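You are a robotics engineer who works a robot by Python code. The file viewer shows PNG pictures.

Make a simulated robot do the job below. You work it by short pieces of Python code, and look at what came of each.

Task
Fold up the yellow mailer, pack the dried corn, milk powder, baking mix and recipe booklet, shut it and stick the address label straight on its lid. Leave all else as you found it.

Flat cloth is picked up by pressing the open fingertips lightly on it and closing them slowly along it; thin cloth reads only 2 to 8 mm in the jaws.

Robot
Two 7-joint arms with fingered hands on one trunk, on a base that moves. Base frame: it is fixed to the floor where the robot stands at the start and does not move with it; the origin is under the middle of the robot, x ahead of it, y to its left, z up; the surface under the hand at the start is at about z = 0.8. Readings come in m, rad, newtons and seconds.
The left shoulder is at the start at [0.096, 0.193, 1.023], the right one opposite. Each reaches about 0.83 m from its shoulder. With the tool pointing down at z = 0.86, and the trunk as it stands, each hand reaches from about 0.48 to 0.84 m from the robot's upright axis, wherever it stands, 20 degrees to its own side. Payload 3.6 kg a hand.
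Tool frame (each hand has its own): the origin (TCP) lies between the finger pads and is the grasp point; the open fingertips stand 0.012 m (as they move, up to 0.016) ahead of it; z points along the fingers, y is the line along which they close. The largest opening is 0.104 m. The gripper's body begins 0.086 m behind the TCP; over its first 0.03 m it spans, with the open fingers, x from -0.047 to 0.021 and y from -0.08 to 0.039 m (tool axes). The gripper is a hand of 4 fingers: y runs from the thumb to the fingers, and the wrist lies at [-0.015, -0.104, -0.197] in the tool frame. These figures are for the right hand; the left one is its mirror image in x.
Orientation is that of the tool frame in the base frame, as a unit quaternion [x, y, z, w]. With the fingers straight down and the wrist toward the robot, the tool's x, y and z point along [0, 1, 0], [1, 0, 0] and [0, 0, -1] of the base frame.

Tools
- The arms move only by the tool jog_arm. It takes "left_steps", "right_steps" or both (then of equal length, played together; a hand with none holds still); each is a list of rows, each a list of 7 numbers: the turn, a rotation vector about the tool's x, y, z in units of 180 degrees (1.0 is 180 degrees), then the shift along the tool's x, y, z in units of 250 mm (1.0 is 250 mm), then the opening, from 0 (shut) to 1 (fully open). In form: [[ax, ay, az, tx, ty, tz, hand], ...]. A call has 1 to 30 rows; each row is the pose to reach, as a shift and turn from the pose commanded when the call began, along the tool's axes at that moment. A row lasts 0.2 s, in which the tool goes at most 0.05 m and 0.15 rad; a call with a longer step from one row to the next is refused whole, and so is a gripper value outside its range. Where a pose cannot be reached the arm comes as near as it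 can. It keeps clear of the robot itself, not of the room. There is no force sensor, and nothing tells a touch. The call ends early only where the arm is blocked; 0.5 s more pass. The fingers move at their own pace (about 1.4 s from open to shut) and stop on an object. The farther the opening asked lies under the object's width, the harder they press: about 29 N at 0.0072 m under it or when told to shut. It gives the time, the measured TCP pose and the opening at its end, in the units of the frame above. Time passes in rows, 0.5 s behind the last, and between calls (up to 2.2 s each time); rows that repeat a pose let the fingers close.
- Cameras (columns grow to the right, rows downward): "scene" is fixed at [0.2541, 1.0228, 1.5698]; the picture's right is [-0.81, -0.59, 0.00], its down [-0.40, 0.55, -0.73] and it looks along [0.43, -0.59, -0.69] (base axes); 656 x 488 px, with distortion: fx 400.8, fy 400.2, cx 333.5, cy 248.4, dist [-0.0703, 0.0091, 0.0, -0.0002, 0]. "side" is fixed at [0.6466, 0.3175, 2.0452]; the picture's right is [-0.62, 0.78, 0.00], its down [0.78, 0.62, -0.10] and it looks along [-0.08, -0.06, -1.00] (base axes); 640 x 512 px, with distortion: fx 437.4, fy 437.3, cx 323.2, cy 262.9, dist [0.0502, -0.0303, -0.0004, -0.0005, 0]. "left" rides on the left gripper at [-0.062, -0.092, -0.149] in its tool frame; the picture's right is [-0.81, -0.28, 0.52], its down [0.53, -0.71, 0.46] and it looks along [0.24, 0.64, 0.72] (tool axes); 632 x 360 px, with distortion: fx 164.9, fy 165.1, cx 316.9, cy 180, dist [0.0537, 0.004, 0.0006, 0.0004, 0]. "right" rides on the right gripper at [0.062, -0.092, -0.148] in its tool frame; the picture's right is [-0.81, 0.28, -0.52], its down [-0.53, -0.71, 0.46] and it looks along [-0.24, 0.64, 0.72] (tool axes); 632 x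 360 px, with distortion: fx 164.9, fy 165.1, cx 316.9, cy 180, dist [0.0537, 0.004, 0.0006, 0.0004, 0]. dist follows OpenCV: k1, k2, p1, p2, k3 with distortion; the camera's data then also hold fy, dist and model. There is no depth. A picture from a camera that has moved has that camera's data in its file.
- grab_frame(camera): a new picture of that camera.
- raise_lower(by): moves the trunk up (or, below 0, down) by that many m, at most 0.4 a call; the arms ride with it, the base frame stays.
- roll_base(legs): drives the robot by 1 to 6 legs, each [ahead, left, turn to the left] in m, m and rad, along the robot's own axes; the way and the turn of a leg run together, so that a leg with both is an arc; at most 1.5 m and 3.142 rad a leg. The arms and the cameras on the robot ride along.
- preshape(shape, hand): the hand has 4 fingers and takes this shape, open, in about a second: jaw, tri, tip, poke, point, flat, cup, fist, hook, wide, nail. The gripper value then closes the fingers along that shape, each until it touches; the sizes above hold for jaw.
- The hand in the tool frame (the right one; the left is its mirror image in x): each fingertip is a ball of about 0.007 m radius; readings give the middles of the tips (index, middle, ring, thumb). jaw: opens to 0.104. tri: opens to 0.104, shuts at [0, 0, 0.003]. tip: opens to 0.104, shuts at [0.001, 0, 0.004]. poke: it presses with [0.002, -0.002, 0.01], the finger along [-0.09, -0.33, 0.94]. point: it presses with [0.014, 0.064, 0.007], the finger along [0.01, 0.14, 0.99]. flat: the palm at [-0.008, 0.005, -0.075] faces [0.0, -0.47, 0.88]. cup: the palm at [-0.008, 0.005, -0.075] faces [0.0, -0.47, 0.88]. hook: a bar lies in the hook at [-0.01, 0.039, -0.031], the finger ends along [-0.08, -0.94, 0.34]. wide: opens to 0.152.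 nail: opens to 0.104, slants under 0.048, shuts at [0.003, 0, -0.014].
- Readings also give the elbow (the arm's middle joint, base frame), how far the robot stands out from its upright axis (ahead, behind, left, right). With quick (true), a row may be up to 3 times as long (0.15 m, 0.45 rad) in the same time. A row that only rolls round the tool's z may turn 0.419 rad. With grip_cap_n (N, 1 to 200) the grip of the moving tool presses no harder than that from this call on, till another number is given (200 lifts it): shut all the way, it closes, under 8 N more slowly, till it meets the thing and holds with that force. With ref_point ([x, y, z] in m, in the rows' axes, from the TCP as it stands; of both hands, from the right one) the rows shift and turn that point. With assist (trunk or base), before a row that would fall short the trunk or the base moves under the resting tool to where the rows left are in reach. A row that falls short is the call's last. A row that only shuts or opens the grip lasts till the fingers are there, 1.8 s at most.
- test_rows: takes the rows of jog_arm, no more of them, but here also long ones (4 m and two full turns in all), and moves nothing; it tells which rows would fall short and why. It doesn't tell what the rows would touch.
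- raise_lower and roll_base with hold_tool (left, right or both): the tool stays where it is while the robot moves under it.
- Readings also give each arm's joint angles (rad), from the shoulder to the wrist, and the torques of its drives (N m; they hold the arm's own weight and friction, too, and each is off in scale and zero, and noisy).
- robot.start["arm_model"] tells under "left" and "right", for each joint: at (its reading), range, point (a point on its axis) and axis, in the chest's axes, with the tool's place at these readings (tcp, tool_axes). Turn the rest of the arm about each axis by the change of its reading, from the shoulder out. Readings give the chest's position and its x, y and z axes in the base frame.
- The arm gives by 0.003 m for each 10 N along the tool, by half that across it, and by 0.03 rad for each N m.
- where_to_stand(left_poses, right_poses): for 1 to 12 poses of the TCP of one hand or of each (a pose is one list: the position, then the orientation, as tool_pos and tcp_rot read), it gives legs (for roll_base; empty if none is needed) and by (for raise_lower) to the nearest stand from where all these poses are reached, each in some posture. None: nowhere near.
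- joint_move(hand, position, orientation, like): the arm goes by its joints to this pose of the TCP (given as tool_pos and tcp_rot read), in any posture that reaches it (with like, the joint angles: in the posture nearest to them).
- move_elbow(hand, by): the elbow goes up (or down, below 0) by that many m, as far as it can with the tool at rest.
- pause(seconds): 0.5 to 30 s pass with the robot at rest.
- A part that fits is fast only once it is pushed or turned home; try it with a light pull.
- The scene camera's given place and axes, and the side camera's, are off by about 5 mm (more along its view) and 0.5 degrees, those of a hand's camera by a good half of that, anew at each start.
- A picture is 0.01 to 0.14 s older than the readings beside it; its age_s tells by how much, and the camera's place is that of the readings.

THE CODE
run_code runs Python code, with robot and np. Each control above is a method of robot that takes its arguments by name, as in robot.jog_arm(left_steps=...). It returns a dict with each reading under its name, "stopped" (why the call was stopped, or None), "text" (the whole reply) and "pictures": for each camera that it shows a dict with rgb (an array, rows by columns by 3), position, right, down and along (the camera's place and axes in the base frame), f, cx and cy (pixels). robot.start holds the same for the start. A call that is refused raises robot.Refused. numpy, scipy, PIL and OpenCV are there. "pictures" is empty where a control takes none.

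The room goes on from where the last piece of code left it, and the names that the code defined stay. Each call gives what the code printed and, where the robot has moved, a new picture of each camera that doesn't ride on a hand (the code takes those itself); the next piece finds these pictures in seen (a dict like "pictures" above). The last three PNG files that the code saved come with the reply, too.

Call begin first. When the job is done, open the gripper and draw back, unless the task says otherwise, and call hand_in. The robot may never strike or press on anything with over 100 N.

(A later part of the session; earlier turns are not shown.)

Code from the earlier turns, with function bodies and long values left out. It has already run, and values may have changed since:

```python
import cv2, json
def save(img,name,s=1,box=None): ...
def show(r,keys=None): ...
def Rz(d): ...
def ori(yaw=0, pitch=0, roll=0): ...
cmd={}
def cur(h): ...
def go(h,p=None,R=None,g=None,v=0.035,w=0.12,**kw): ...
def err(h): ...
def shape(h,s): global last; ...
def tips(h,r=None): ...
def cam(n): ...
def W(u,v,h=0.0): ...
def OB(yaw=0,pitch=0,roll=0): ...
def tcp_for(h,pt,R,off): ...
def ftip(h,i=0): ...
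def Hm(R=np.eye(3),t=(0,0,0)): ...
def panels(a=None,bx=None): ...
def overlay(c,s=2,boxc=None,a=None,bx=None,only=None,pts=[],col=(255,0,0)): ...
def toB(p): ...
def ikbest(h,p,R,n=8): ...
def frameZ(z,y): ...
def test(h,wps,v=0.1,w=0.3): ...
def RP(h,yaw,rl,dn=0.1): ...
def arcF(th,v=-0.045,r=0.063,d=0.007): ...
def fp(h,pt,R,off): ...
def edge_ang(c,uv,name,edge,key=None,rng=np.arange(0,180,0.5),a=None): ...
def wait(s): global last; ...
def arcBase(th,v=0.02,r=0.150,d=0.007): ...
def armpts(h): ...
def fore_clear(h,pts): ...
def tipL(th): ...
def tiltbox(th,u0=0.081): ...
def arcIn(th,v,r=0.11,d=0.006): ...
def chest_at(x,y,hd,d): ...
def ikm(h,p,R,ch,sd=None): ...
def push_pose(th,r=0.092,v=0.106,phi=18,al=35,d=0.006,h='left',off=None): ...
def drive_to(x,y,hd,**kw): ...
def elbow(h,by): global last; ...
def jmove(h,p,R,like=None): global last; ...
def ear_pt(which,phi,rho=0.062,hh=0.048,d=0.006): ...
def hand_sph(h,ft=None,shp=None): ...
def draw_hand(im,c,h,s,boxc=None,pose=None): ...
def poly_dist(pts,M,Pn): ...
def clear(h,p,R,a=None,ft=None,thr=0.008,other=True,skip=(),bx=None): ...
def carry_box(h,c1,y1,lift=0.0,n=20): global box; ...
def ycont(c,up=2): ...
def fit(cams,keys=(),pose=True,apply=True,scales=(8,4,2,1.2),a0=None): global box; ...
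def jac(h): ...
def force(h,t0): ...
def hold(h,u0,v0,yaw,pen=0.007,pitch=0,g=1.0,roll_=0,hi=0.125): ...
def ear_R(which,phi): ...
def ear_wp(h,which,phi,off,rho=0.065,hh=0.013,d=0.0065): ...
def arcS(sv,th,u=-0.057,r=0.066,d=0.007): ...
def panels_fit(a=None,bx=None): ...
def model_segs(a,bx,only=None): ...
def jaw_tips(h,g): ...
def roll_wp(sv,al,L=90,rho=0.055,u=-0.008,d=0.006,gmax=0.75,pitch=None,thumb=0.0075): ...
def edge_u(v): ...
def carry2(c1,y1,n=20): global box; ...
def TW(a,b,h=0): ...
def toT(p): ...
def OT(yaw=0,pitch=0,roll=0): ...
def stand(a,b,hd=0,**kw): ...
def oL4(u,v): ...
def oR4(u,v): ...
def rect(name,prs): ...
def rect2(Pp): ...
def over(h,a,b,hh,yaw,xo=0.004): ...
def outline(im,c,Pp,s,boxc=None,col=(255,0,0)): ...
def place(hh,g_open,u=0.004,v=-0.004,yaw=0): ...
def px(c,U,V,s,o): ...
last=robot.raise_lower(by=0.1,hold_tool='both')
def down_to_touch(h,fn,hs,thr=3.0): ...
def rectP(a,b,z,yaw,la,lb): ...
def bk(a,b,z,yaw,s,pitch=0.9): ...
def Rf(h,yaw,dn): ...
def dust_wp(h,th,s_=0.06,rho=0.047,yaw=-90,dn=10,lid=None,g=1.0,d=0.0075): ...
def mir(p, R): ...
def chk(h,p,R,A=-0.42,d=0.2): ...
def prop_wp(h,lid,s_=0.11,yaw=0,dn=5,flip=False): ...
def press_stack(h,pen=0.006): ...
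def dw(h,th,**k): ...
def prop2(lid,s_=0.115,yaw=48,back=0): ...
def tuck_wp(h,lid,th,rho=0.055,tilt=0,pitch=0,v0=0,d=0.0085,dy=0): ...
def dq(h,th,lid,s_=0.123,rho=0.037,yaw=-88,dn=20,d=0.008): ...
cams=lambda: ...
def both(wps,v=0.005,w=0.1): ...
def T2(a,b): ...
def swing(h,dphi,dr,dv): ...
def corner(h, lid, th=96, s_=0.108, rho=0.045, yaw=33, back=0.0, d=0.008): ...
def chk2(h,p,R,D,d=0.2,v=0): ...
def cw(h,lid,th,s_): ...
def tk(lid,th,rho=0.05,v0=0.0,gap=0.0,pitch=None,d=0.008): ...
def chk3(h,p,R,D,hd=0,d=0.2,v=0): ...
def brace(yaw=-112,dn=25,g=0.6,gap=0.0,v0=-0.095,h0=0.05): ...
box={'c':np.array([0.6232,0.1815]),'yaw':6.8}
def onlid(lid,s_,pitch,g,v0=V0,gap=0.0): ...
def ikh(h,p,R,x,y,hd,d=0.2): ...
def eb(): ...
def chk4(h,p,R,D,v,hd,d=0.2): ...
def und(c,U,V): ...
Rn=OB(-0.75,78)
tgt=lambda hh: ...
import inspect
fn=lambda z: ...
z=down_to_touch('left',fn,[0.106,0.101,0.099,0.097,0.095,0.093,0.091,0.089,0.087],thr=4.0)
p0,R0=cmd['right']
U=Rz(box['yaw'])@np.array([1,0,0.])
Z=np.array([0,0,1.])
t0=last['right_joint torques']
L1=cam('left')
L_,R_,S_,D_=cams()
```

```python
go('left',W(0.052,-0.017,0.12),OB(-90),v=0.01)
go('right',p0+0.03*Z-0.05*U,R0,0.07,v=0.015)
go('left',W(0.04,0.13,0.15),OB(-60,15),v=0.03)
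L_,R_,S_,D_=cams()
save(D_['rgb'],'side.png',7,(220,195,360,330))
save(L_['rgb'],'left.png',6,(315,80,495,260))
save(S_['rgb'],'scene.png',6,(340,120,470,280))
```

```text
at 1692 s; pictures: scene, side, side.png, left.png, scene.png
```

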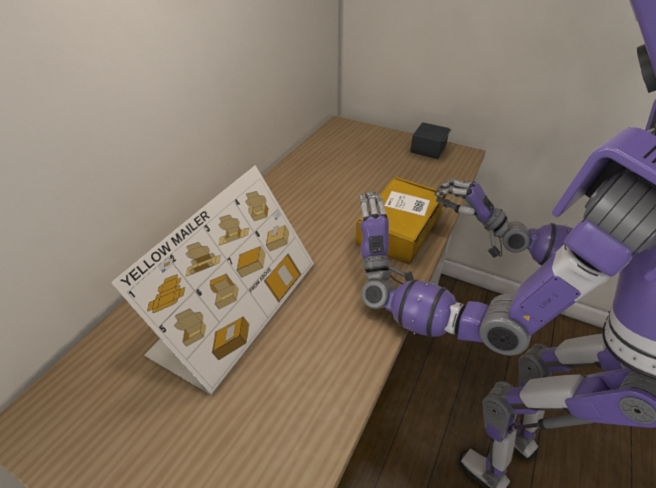

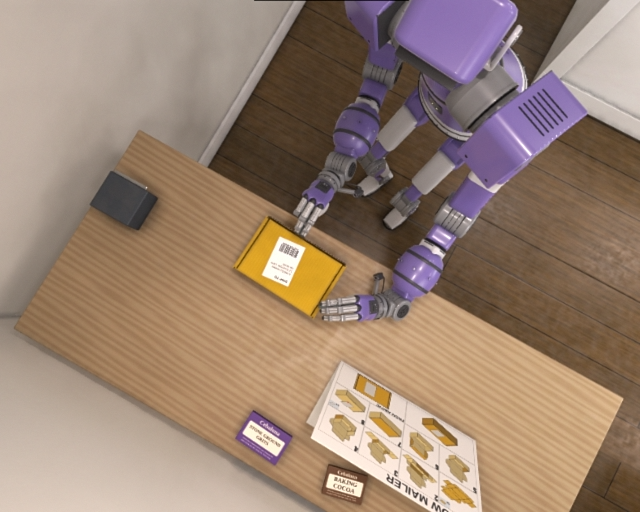

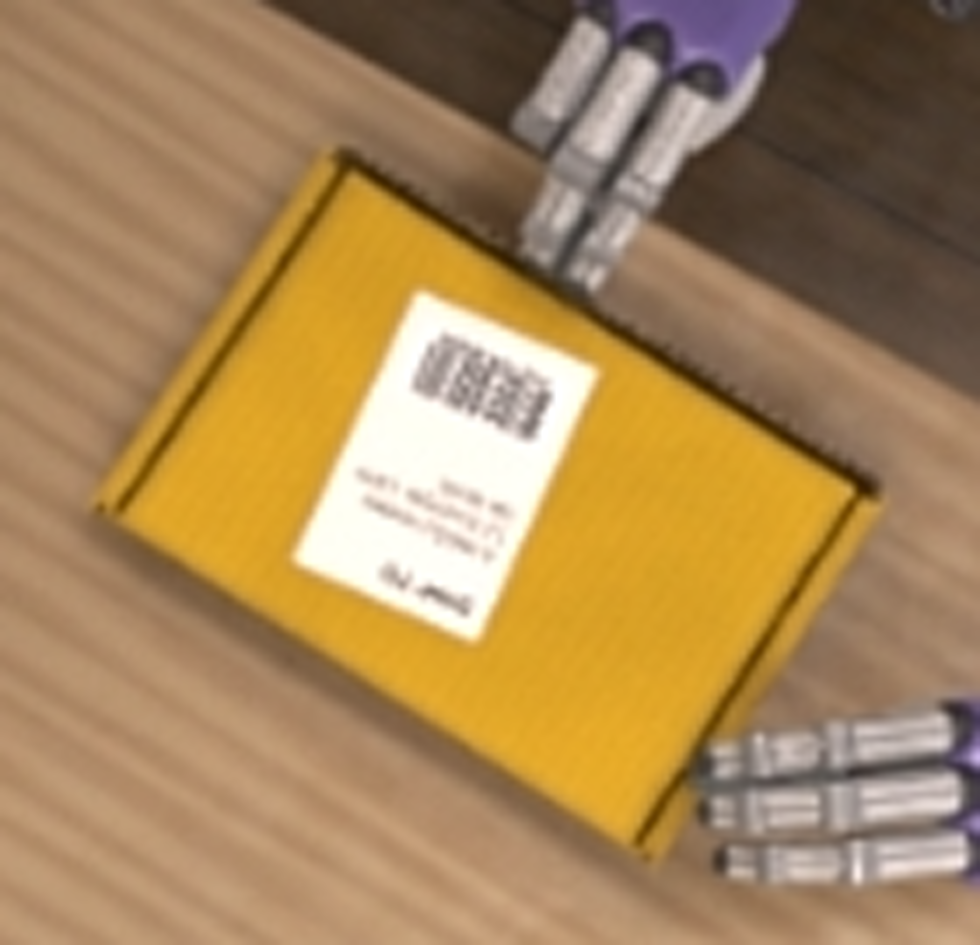

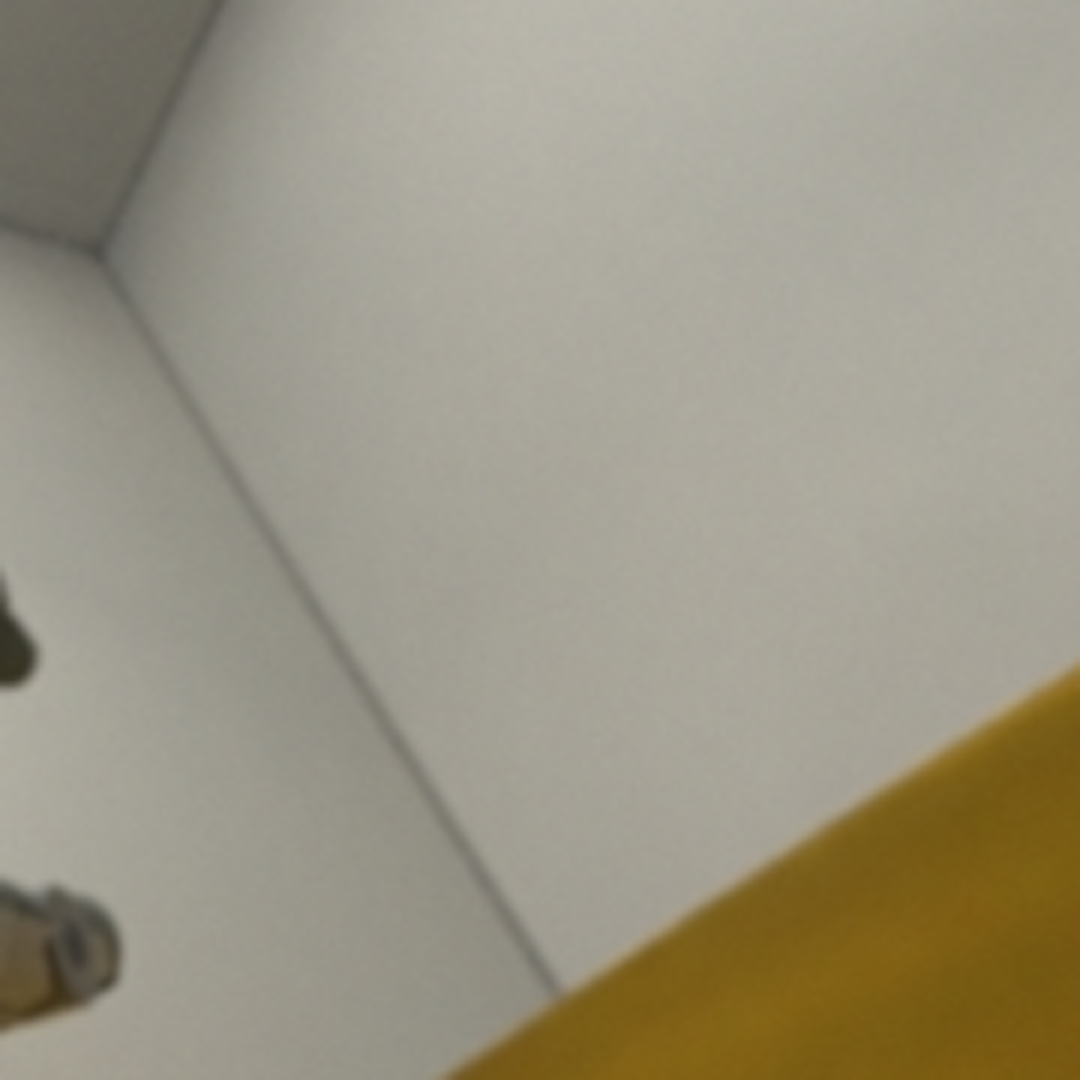

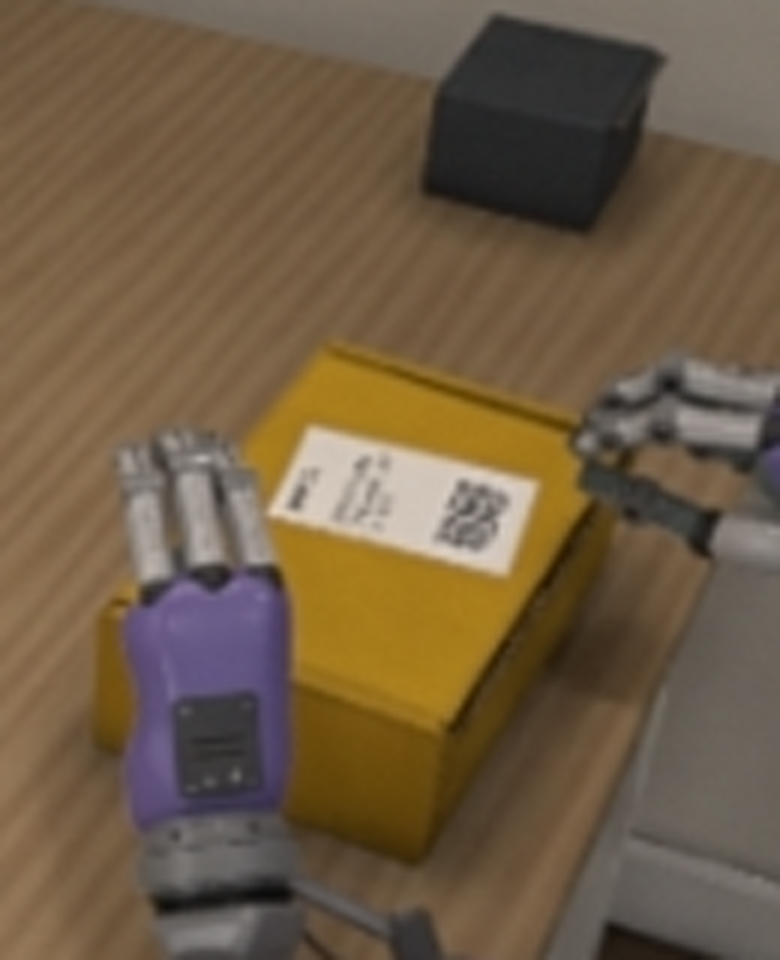

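```python
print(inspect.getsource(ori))
show(last)
print(np.round(cmd['left'][1],3), toB(L_['position']), [np.round(toB(t),4) for t in tips('left')])
save(L_['rgb'],'left.png',2)
save(R_['rgb'],'right.png',2)
import types
# which helper functions use the globals that I reassigned?
for n,f in list(globals().items()):
    if isinstance(f,types.FunctionType):
        names=set(f.__code__.co_names)
        for c in f.__code__.co_consts:
            if isinstance(c,types.CodeType): names|=set(c.co_names)
        s=names&{'R0','p0','U','Z','z','fn','t0','L1','f','hh','L_','R_','S_','D_'}
        if s: print(n,s)
```

```text
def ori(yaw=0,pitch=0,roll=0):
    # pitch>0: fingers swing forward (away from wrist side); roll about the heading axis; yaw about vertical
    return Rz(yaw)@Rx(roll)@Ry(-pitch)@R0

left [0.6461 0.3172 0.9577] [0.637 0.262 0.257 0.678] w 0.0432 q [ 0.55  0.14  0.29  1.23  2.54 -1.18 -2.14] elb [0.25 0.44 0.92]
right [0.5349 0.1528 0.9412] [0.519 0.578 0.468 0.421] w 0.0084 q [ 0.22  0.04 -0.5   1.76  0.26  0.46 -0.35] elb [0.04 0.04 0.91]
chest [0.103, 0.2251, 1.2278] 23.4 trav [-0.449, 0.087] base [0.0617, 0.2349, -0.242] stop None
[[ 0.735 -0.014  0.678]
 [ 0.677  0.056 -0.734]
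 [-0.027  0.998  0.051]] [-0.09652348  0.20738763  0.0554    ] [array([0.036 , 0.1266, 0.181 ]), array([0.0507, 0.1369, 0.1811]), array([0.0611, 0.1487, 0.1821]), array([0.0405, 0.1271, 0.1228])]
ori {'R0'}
at 1692 s; pictures: left.png, right.png
```

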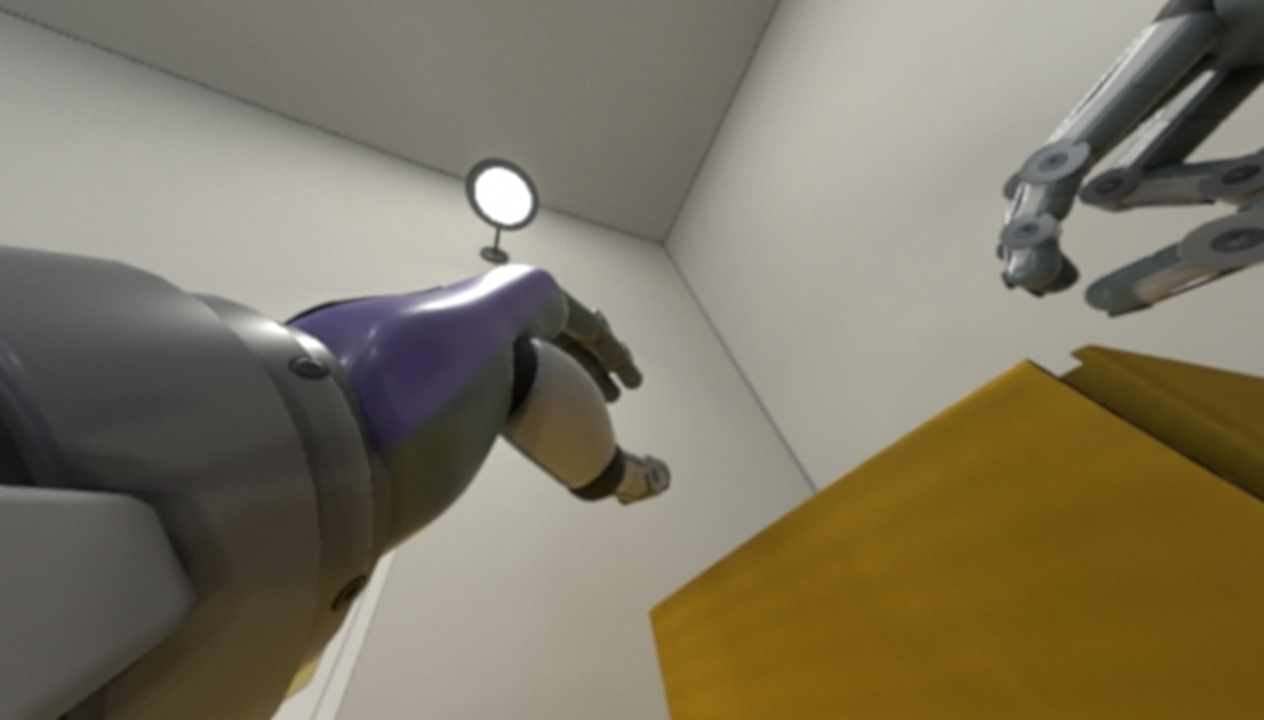

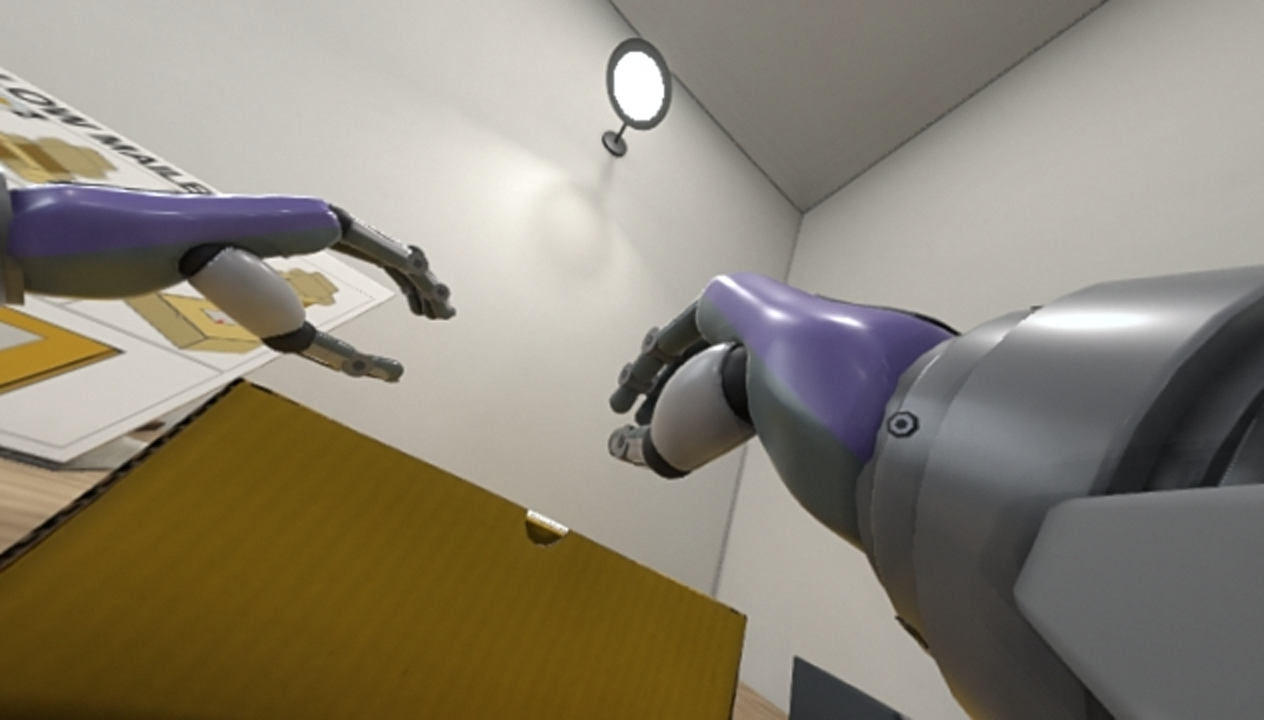

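```python
RR0=R0.copy()
R0=np.array([[0,1,0],[1,0,0],[0,0,-1.]])
print(np.round(OB(-60,15),3), np.abs(OB(-0.75,78)-Rn).max())
t0=last['left_joint torques'];print(err('left'))
go('left',cmd['left'][0]+0.015*Z,cmd['left'][1],v=0.008);print(err('left'),np.round(np.array(last['left_joint torques'])-t0,2),force('left',t0))
go('left',cmd['left'][0]+0.05*Z,cmd['left'][1],v=0.02)
go('left',W(0.04,0.10,0.16),OB(-60,15),v=0.02)
show(last)
L_,R_,S_,D_=cams()
save(D_['rgb'],'side.png',7,(220,195,360,330))
save(L_['rgb'],'left.png',6,(315,80,495,260))
```

```text
[[ 0.801  0.579  0.155]
 [ 0.599 -0.773 -0.207]
 [ 0.     0.259 -0.966]] 0.0
(array([-1.4,  1.9,  2.4]), array([-0. ,  0. ,  0.4]))
(array([-0. ,  0.8,  0.7]), array([-0.1,  0.2, -0.1])) [ 3.98  3.71 -0.02  2.66 -0.26  0.14  0.09] [3.8 1.  6.3]
left [0.649  0.2846 0.9659] [0.941 0.313 0.041 0.123] w 0.0432 q [ 1.07  0.92 -0.63  1.82  1.21 -0.91 -0.13] elb [0.36 0.61 1.07]
right [0.5332 0.1532 0.9407] [0.519 0.578 0.468 0.421] w 0.0084 q [ 0.22  0.04 -0.5   1.76  0.26  0.46 -0.35] elb [0.04 0.04 0.91]
chest [0.103, 0.2241, 1.2266] 23.4 trav [-0.449, 0.087] base [0.0617, 0.2348, -0.242] stop None
at 1697 s; pictures: scene, side, side.png, left.png
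```

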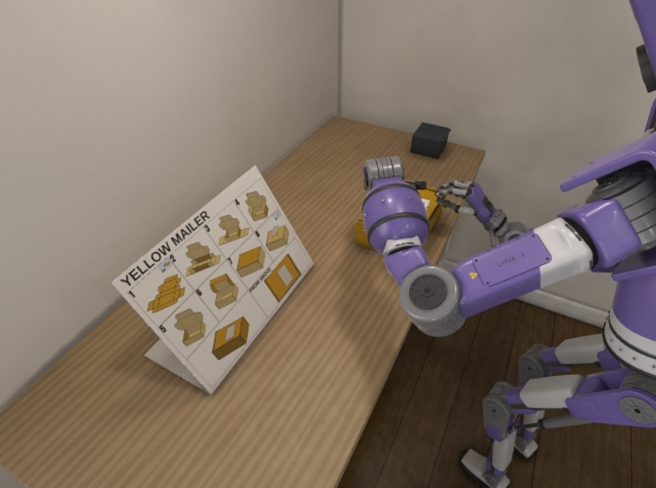

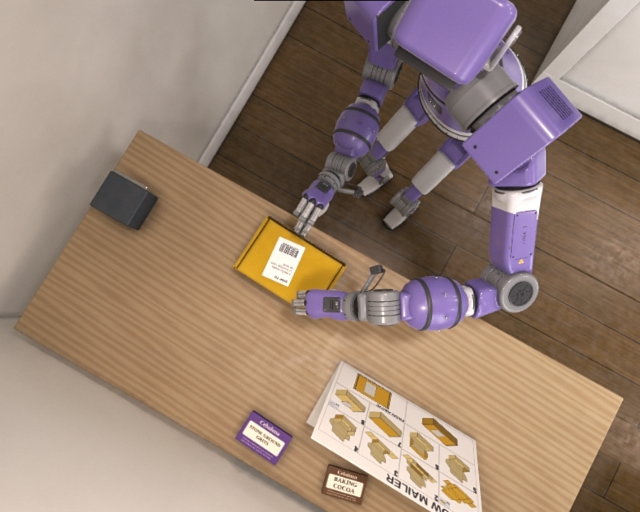

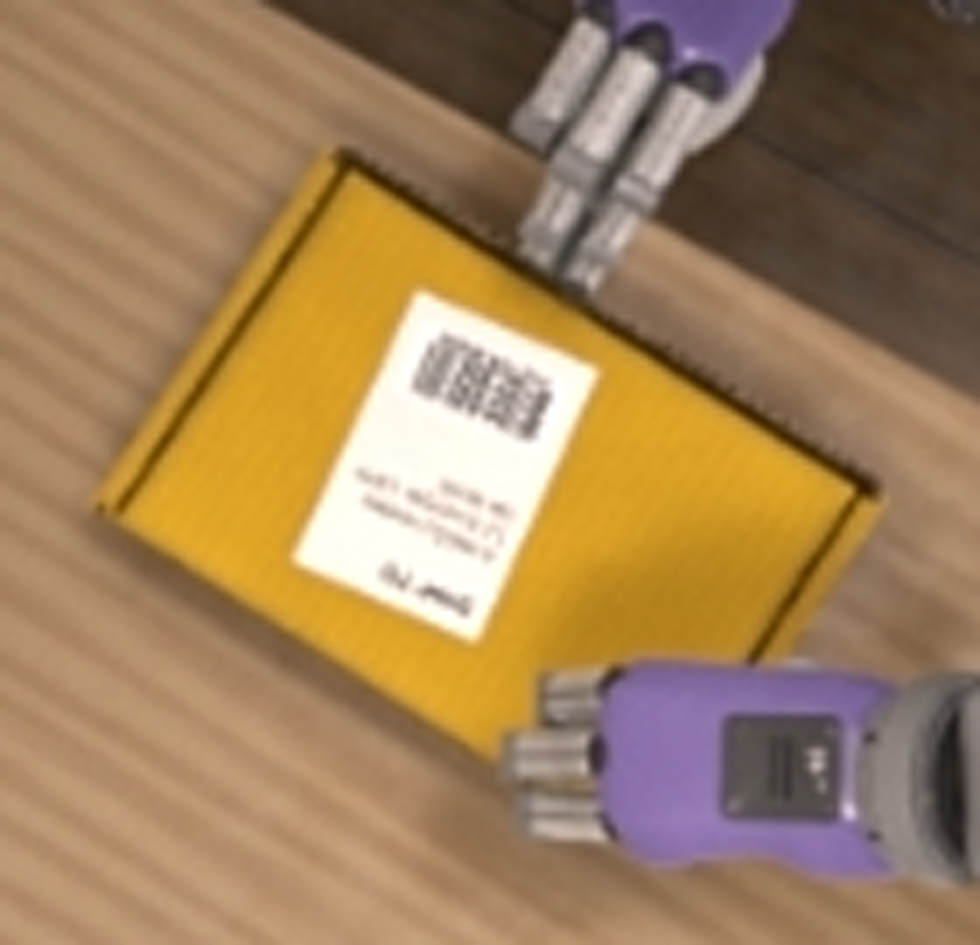

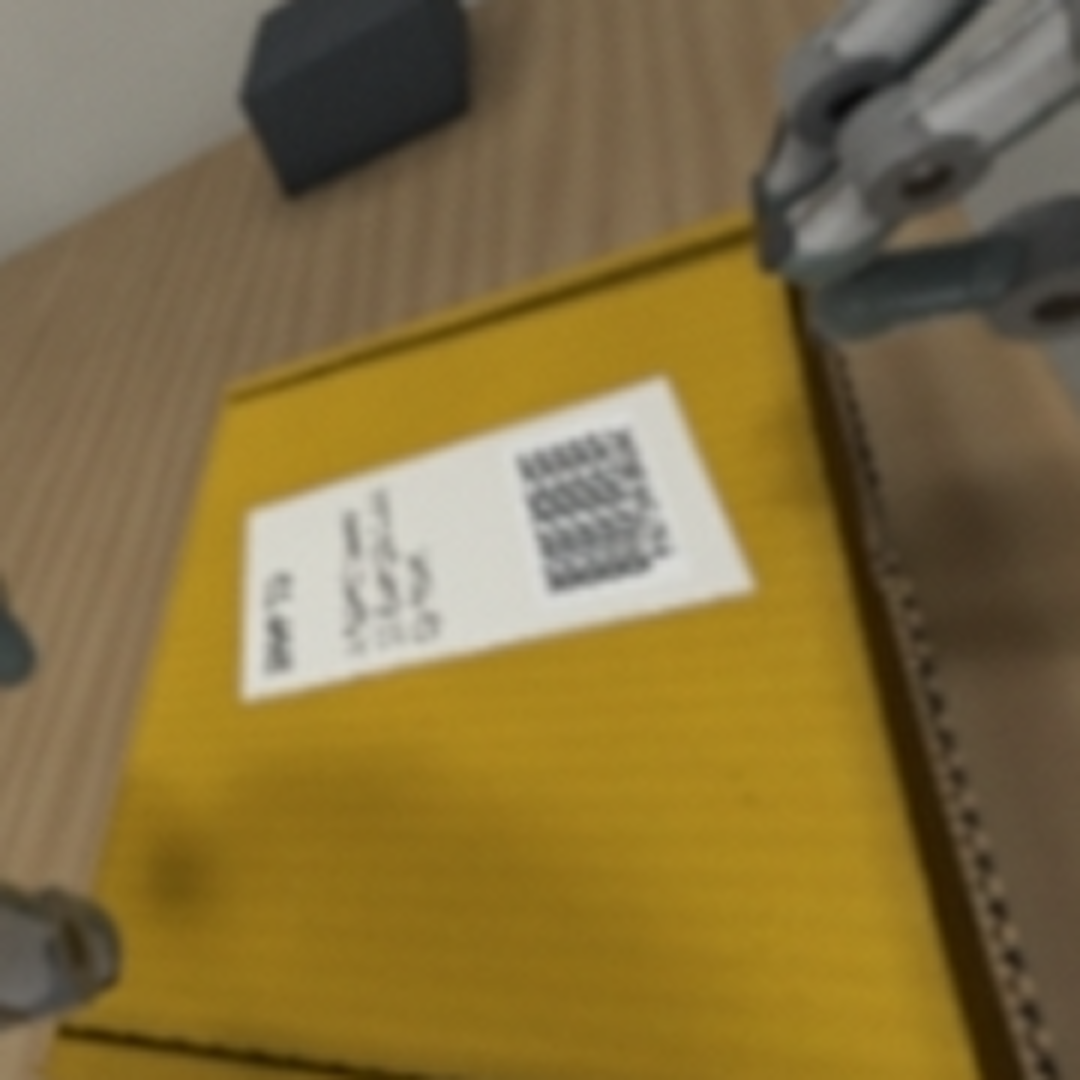

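```python
def rect(c,h=0.080,res=0.0004,ur=(-0.10,0.10),vr=(-0.14,0.14)):
    us=np.arange(ur[1],ur[0],-res);vs=np.arange(vr[1],vr[0],-res)
    UU,VV=np.meshgrid(us,vs,indexing='ij')
    hh_=h+UU*0.03
    o=W(0,0,0);eu=W(1,0,0)-o;ev=W(0,1,0)-o
    P=o+UU[...,None]*eu+VV[...,None]*ev+hh_[...,None]*np.array([0,0,1.])
    A=np.array([c['right'],c['down'],c['along']])
    Q=(P-np.array(c['position']))@A.T
    x=Q[...,0]/Q[...,2];y=Q[...,1]/Q[...,2];r2=x*x+y*y
    k1,k2,p1,p2,k3=c['dist'];k=1+k1*r2+k2*r2**2+k3*r2**3
    xd=x*k+2*p1*x*y+p2*(r2+2*x*x);yd=y*k+p1*(r2+2*y*y)+2*p2*x*y
    return cv2.remap(c['rgb'],(c['f']*xd+c['cx']).astype('float32'),(c.get('fy',c['f'])*yd+c['cy']).astype('float32'),cv2.INTER_CUBIC)
def lab(c,name=None):
    im=rect(c);b=im[...,2].astype(float)
    lo=np.median(b[150:350,500:580]);hi=np.percentile(b[150:350,320:480],80)
    m=(b>(lo+hi)/2).astype('uint8');m[:60]=0;m[440:]=0;m[:,:150]=0;m[:,600:]=0
    m=cv2.morphologyEx(m,cv2.MORPH_OPEN,np.ones((7,7),'uint8'))
    cs,_=cv2.findContours(m,cv2.RETR_EXTERNAL,cv2.CHAIN_APPROX_NONE);k=max(cs,key=cv2.contourArea)
    (cx,cy),(w,hg),a=cv2.minAreaRect(k)
    if w>hg: w,hg,a=hg,w,a-90
    if name: save(im,name,1.5)
    return dict(u=round(0.10-cy*0.0004,4),v=round(0.14-cx*0.0004,4),w=round(w*0.0004,4),l=round(hg*0.0004,4),yaw=round(-a,2))
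print(lab(D_,'rs.png'));print(lab(L_,'rl.png'))
```

```text
{'u': -0.0065, 'v': -0.0207, 'w': 0.0773, 'l': 0.115, 'yaw': 7.82}
{'u': -0.0046, 'v': -0.0227, 'w': 0.0782, 'l': 0.1147, 'yaw': 7.9}
at 1697 s; pictures: rs.png, rl.png
```

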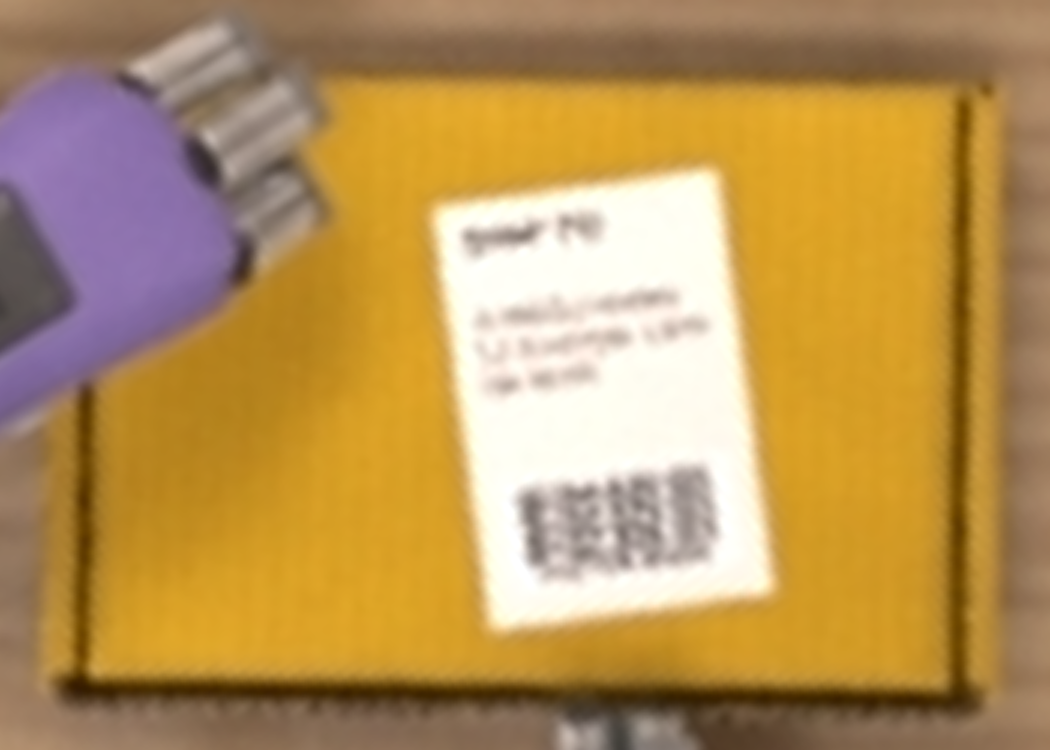

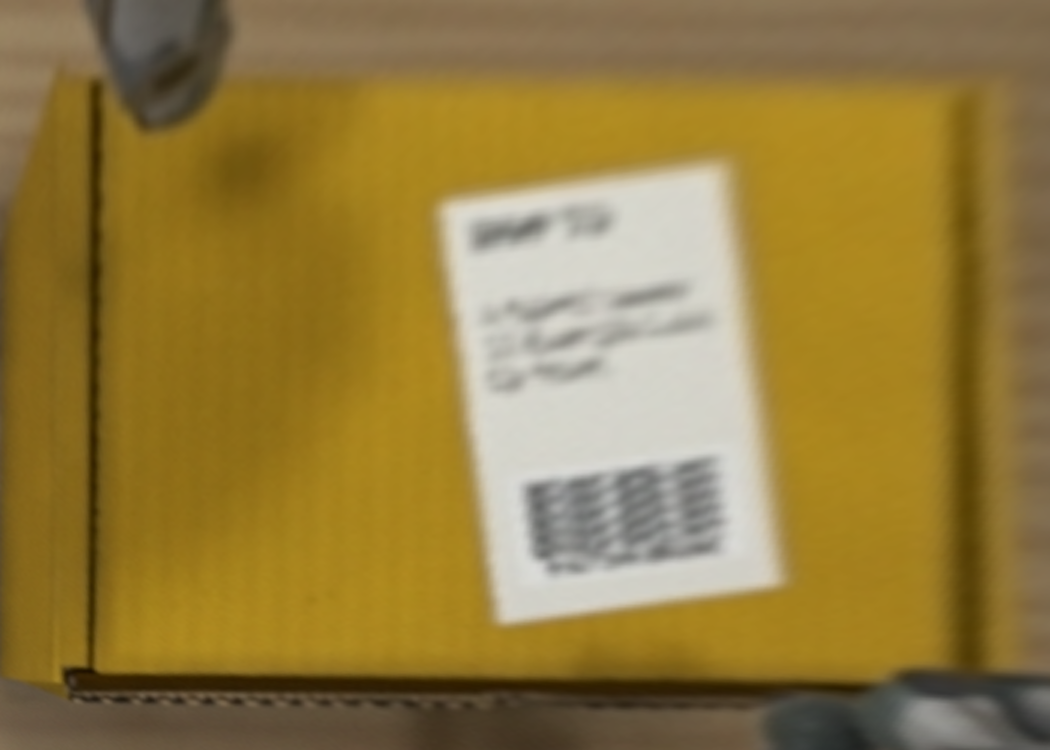

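```python
V=W(0,1,0)-W(0,0,0)
pr=cmd['right'][0]-0.025*U-0.07*V+0.05*Z
print(test('right',[(pr,Rn,0.07)])['text'])
go('right',pr,Rn,v=0.025)
shape('left','poke')
show(last)
pk=np.array([-0.002,-0.002,0.010])
def PK(u,v,h,R=None):
    R=OB(-90) if R is None else R
    return W(u,v,h)-R@pk,R
print(test('left',[(*PK(-0.048,-0.073,0.11),1),(*PK(-0.048,-0.073,0.078),1)])['text'])
go('left',*PK(-0.048,-0.073,0.12),v=0.025)
go('left',*PK(-0.048,-0.073,0.092),v=0.01)
print(err('left'),[np.round(toB(t),4) for t in tips('left')])
L_,R_,S_,D_=cams()
save(L_['rgb'],'left.png',2);save(R_['rgb'],'right.png',2)
```

```text
1 every row is in reach
right fingertips at the last pose, as now bent (base frame): [[0.518, 0.091, 0.999], [0.521, 0.073, 1.0], [0.46, 0.051, 0.995], [0.514, 0.082, 0.978]]
every row is in reach
right fingertips at the last pose, as now bent (base frame): [[0.518, 0.091, 0.999], [0.521, 0.073, 1.0], [0.46, 0.051, 0.995], [0.514, 0.082, 0.978]]
left [0.649  0.2846 0.9659] [0.941 0.314 0.04  0.124] w 0.0004 q [ 1.07  0.92 -0.63  1.82  1.21 -0.91 -0.13] elb [0.36 0.61 1.07]
right [0.5142 0.0825 0.9893] [0.519 0.578 0.468 0.421] w 0.0084 q [ 0.18  0.2  -0.37  2.02  0.34  0.29 -0.27] elb [ 0.02 -0.01  0.91]
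chest [0.103, 0.2242, 1.2266] 23.4 trav [-0.449, 0.087] base [0.0616, 0.2348, -0.242] stop None
3 every row is in reach
left fingertips at the last pose, as now bent (base frame): [[0.586, 0.095, 0.889], [0.595, 0.106, 0.935], [0.61, 0.111, 0.946], [0.576, 0.1, 0.932]]
every row is in reach
left fingertips at the last pose, as now bent (base frame): [[0.586, 0.095, 0.889], [0.595, 0.106, 0.935], [0.61, 0.111, 0.946], [0.576, 0.1, 0.932]]
(array([1. , 0.2, 0.7]), array([-0. ,  0.1,  0.3])) [array([-0.0486, -0.0745,  0.0995]), array([-0.0358, -0.0718,  0.15  ]), array([-0.0199, -0.068 ,  0.1575]), array([-0.051 , -0.0717,  0.1443])]
at 1703 s; pictures: scene, side, left.png, right.png
```

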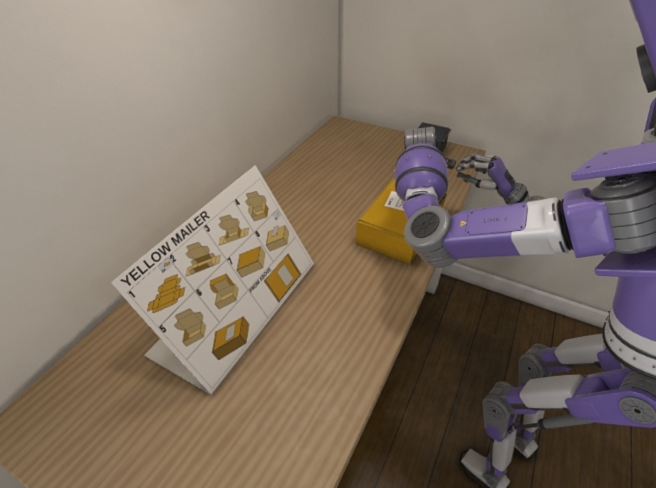

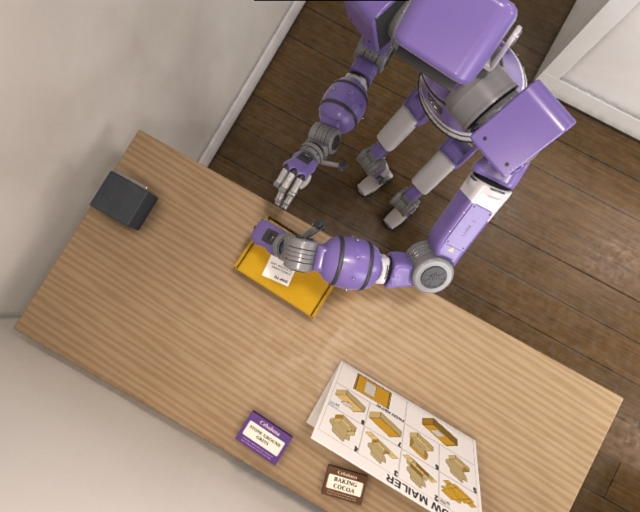

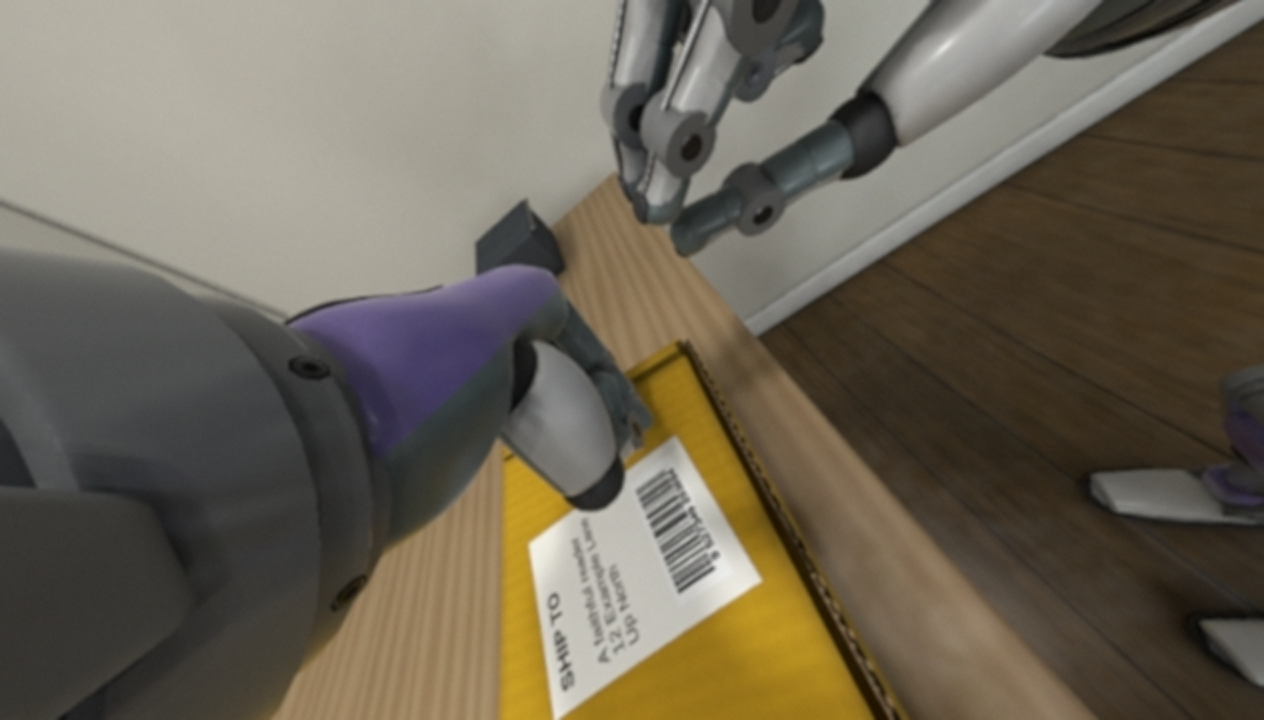

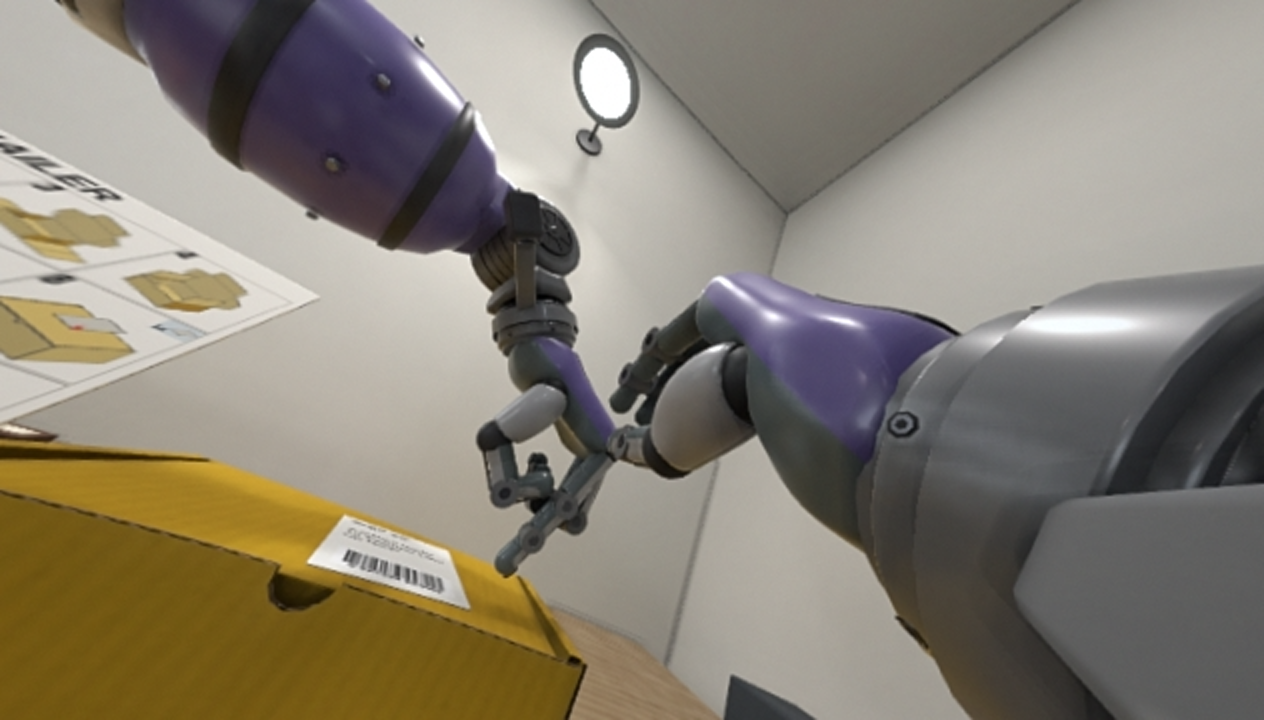

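```python
go('left',*PK(-0.048,-0.077,0.086),v=0.004);go('left',*PK(-0.048,-0.077,0.084),v=0.002);t0=last['left_joint torques']
for hh in np.arange(0.082,0.0715,-0.001):
    go('left',*PK(-0.048,-0.077,hh),v=0.002);ff=force('left',t0)
    print(round(hh,4),err('left')[0],ff,np.round(toB(tips('left')[0]),4))
    if ff[2]<-2.0: break
L_,R_,S_,D_=cams()
save(L_['rgb'],'left.png',5,(240,160,420,360));save(R_['rgb'],'right.png',6,(130,230,310,350))
```

```text
0.082 [-0.2  0.1 -1. ] [-0.3  0.   0.1] [-0.0498 -0.0785  0.0878]
0.081 [-0.3  0.1  0. ] [-0.5  0.9  0.9] [-0.0499 -0.0785  0.0878]
0.08 [-0.1  1.4 -0.5] [-1.1  2.4  1.5] [-0.0495 -0.0772  0.0863]
0.079 [ 0.2 -0.8  0.6] [0.2 0.5 0.9] [-0.0495 -0.0794  0.0864]
0.078 [ 0.1 -0.1 -0.2] [-0.4  0.2  0.2] [-0.0495 -0.0787  0.0846]
0.077 [-0.7 -0.1 -0.6] [-0.3  0.2  0.2] [-0.0503 -0.0786  0.0832]
0.076 [-0.6  1.2 -0.1] [-0.  -0.7 -1.1] [-0.05   -0.0774  0.0827]
0.075 [-0.7  1.   0.7] [ 0.6 -0.1 -1.7] [-0.0484 -0.0775  0.0823]
0.074 [-1.1  0.1  1.8] [-0.5  1.2 -3. ] [-0.0498 -0.0779  0.083 ]
at 1709 s; pictures: scene, side, left.png, right.png
```

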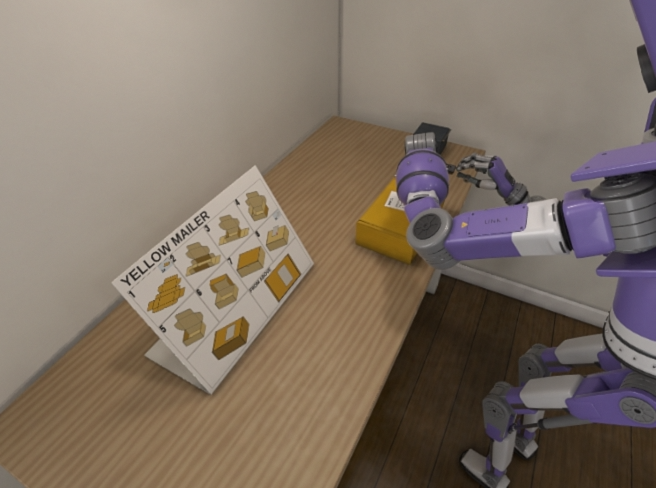

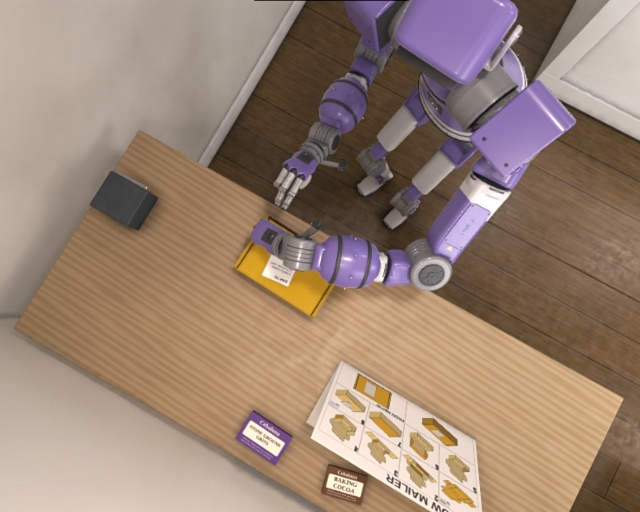

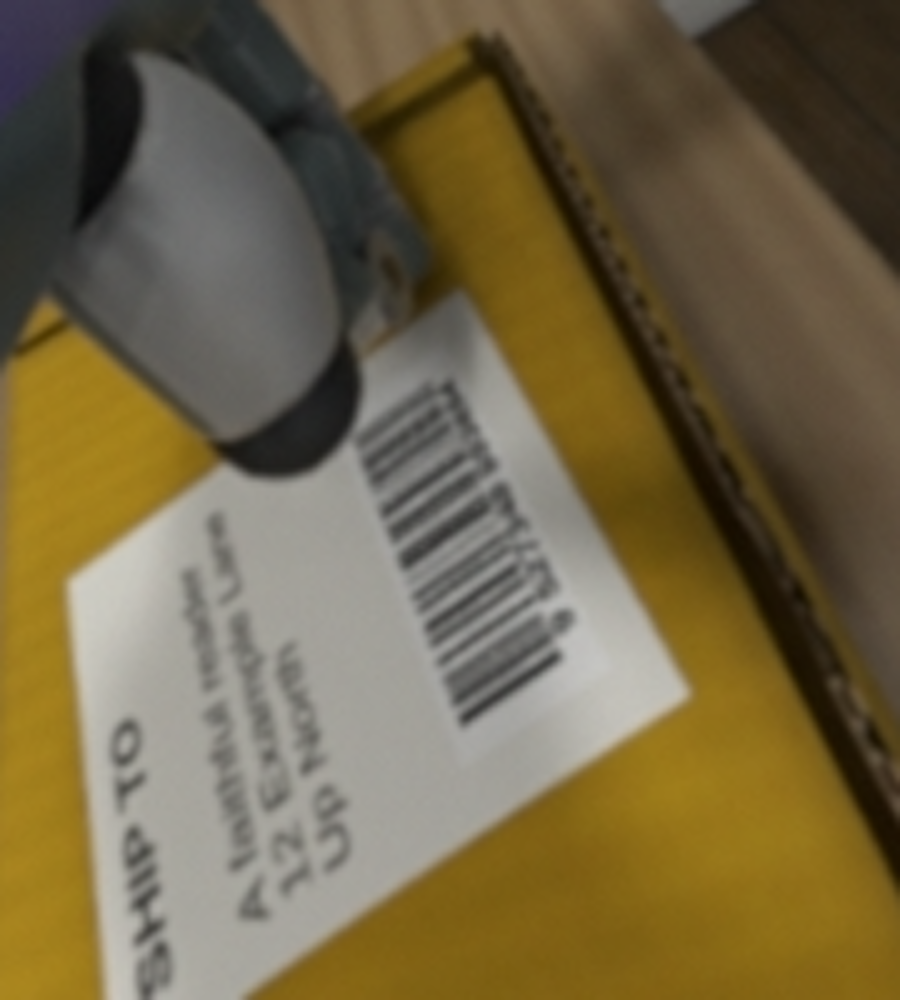

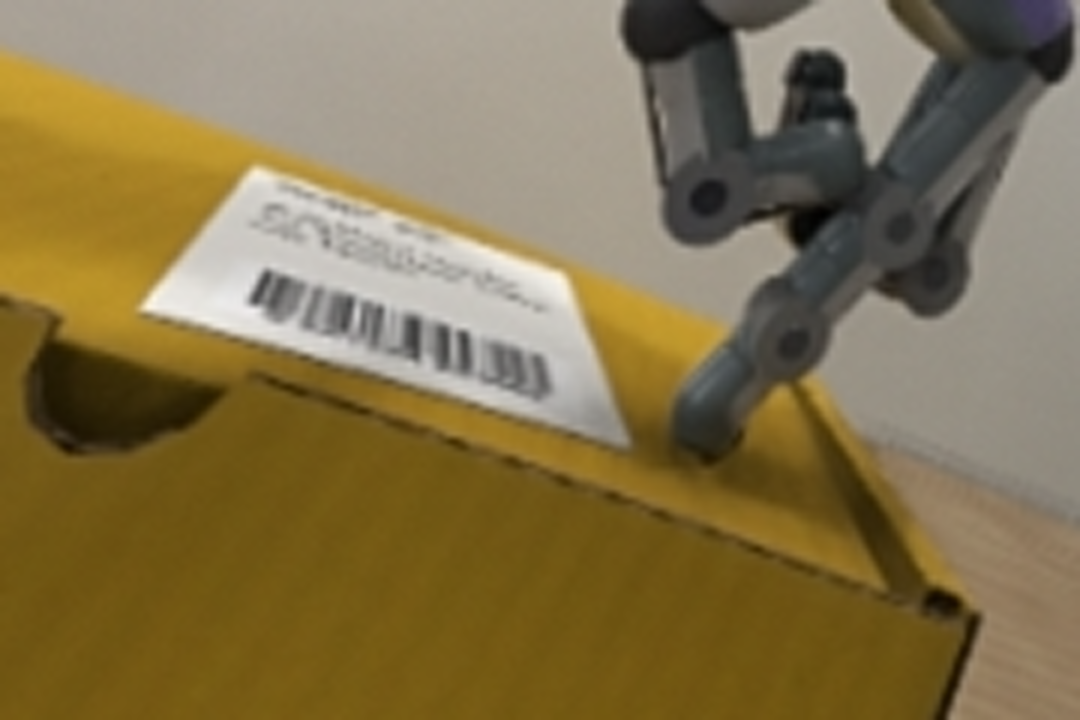

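```python
go('left',*PK(-0.048,-0.077,0.079),v=0.002)
go('left',*PK(-0.048,-0.077,0.0768),v=0.001)
Ra=cam('right')
go('left',*PK(-0.048,-0.072,0.0768),v=0.001);t0=last['left_joint torques']
ims=[]
for vv in (-0.068,-0.064,-0.061):
    go('left',*PK(-0.048,vv,0.0768),v=0.001);print(vv,err('left')[0],force('left',t0))
    Rb=cam('right');ims.append(Rb['rgb'][230:350,130:310])
save(np.vstack([np.hstack([Ra['rgb'][230:350,130:310],ims[0]]),np.hstack(ims[1:])]),'right.png',4)
L_=cam('left');save(rect(L_),'rl.png',1.5)
```

```text
-0.068 [ 1.  -0.   0.1] [ 0.4 -0.6 -0.3]
-0.064 [-0.7 -0.4  0.1] [-0.3  0.4 -0.2]
-0.061 [-0.4 -1.7  0. ] [ 0.1  0.1 -0.2]
at 1715 s; pictures: scene, side, right.png, rl.png
```

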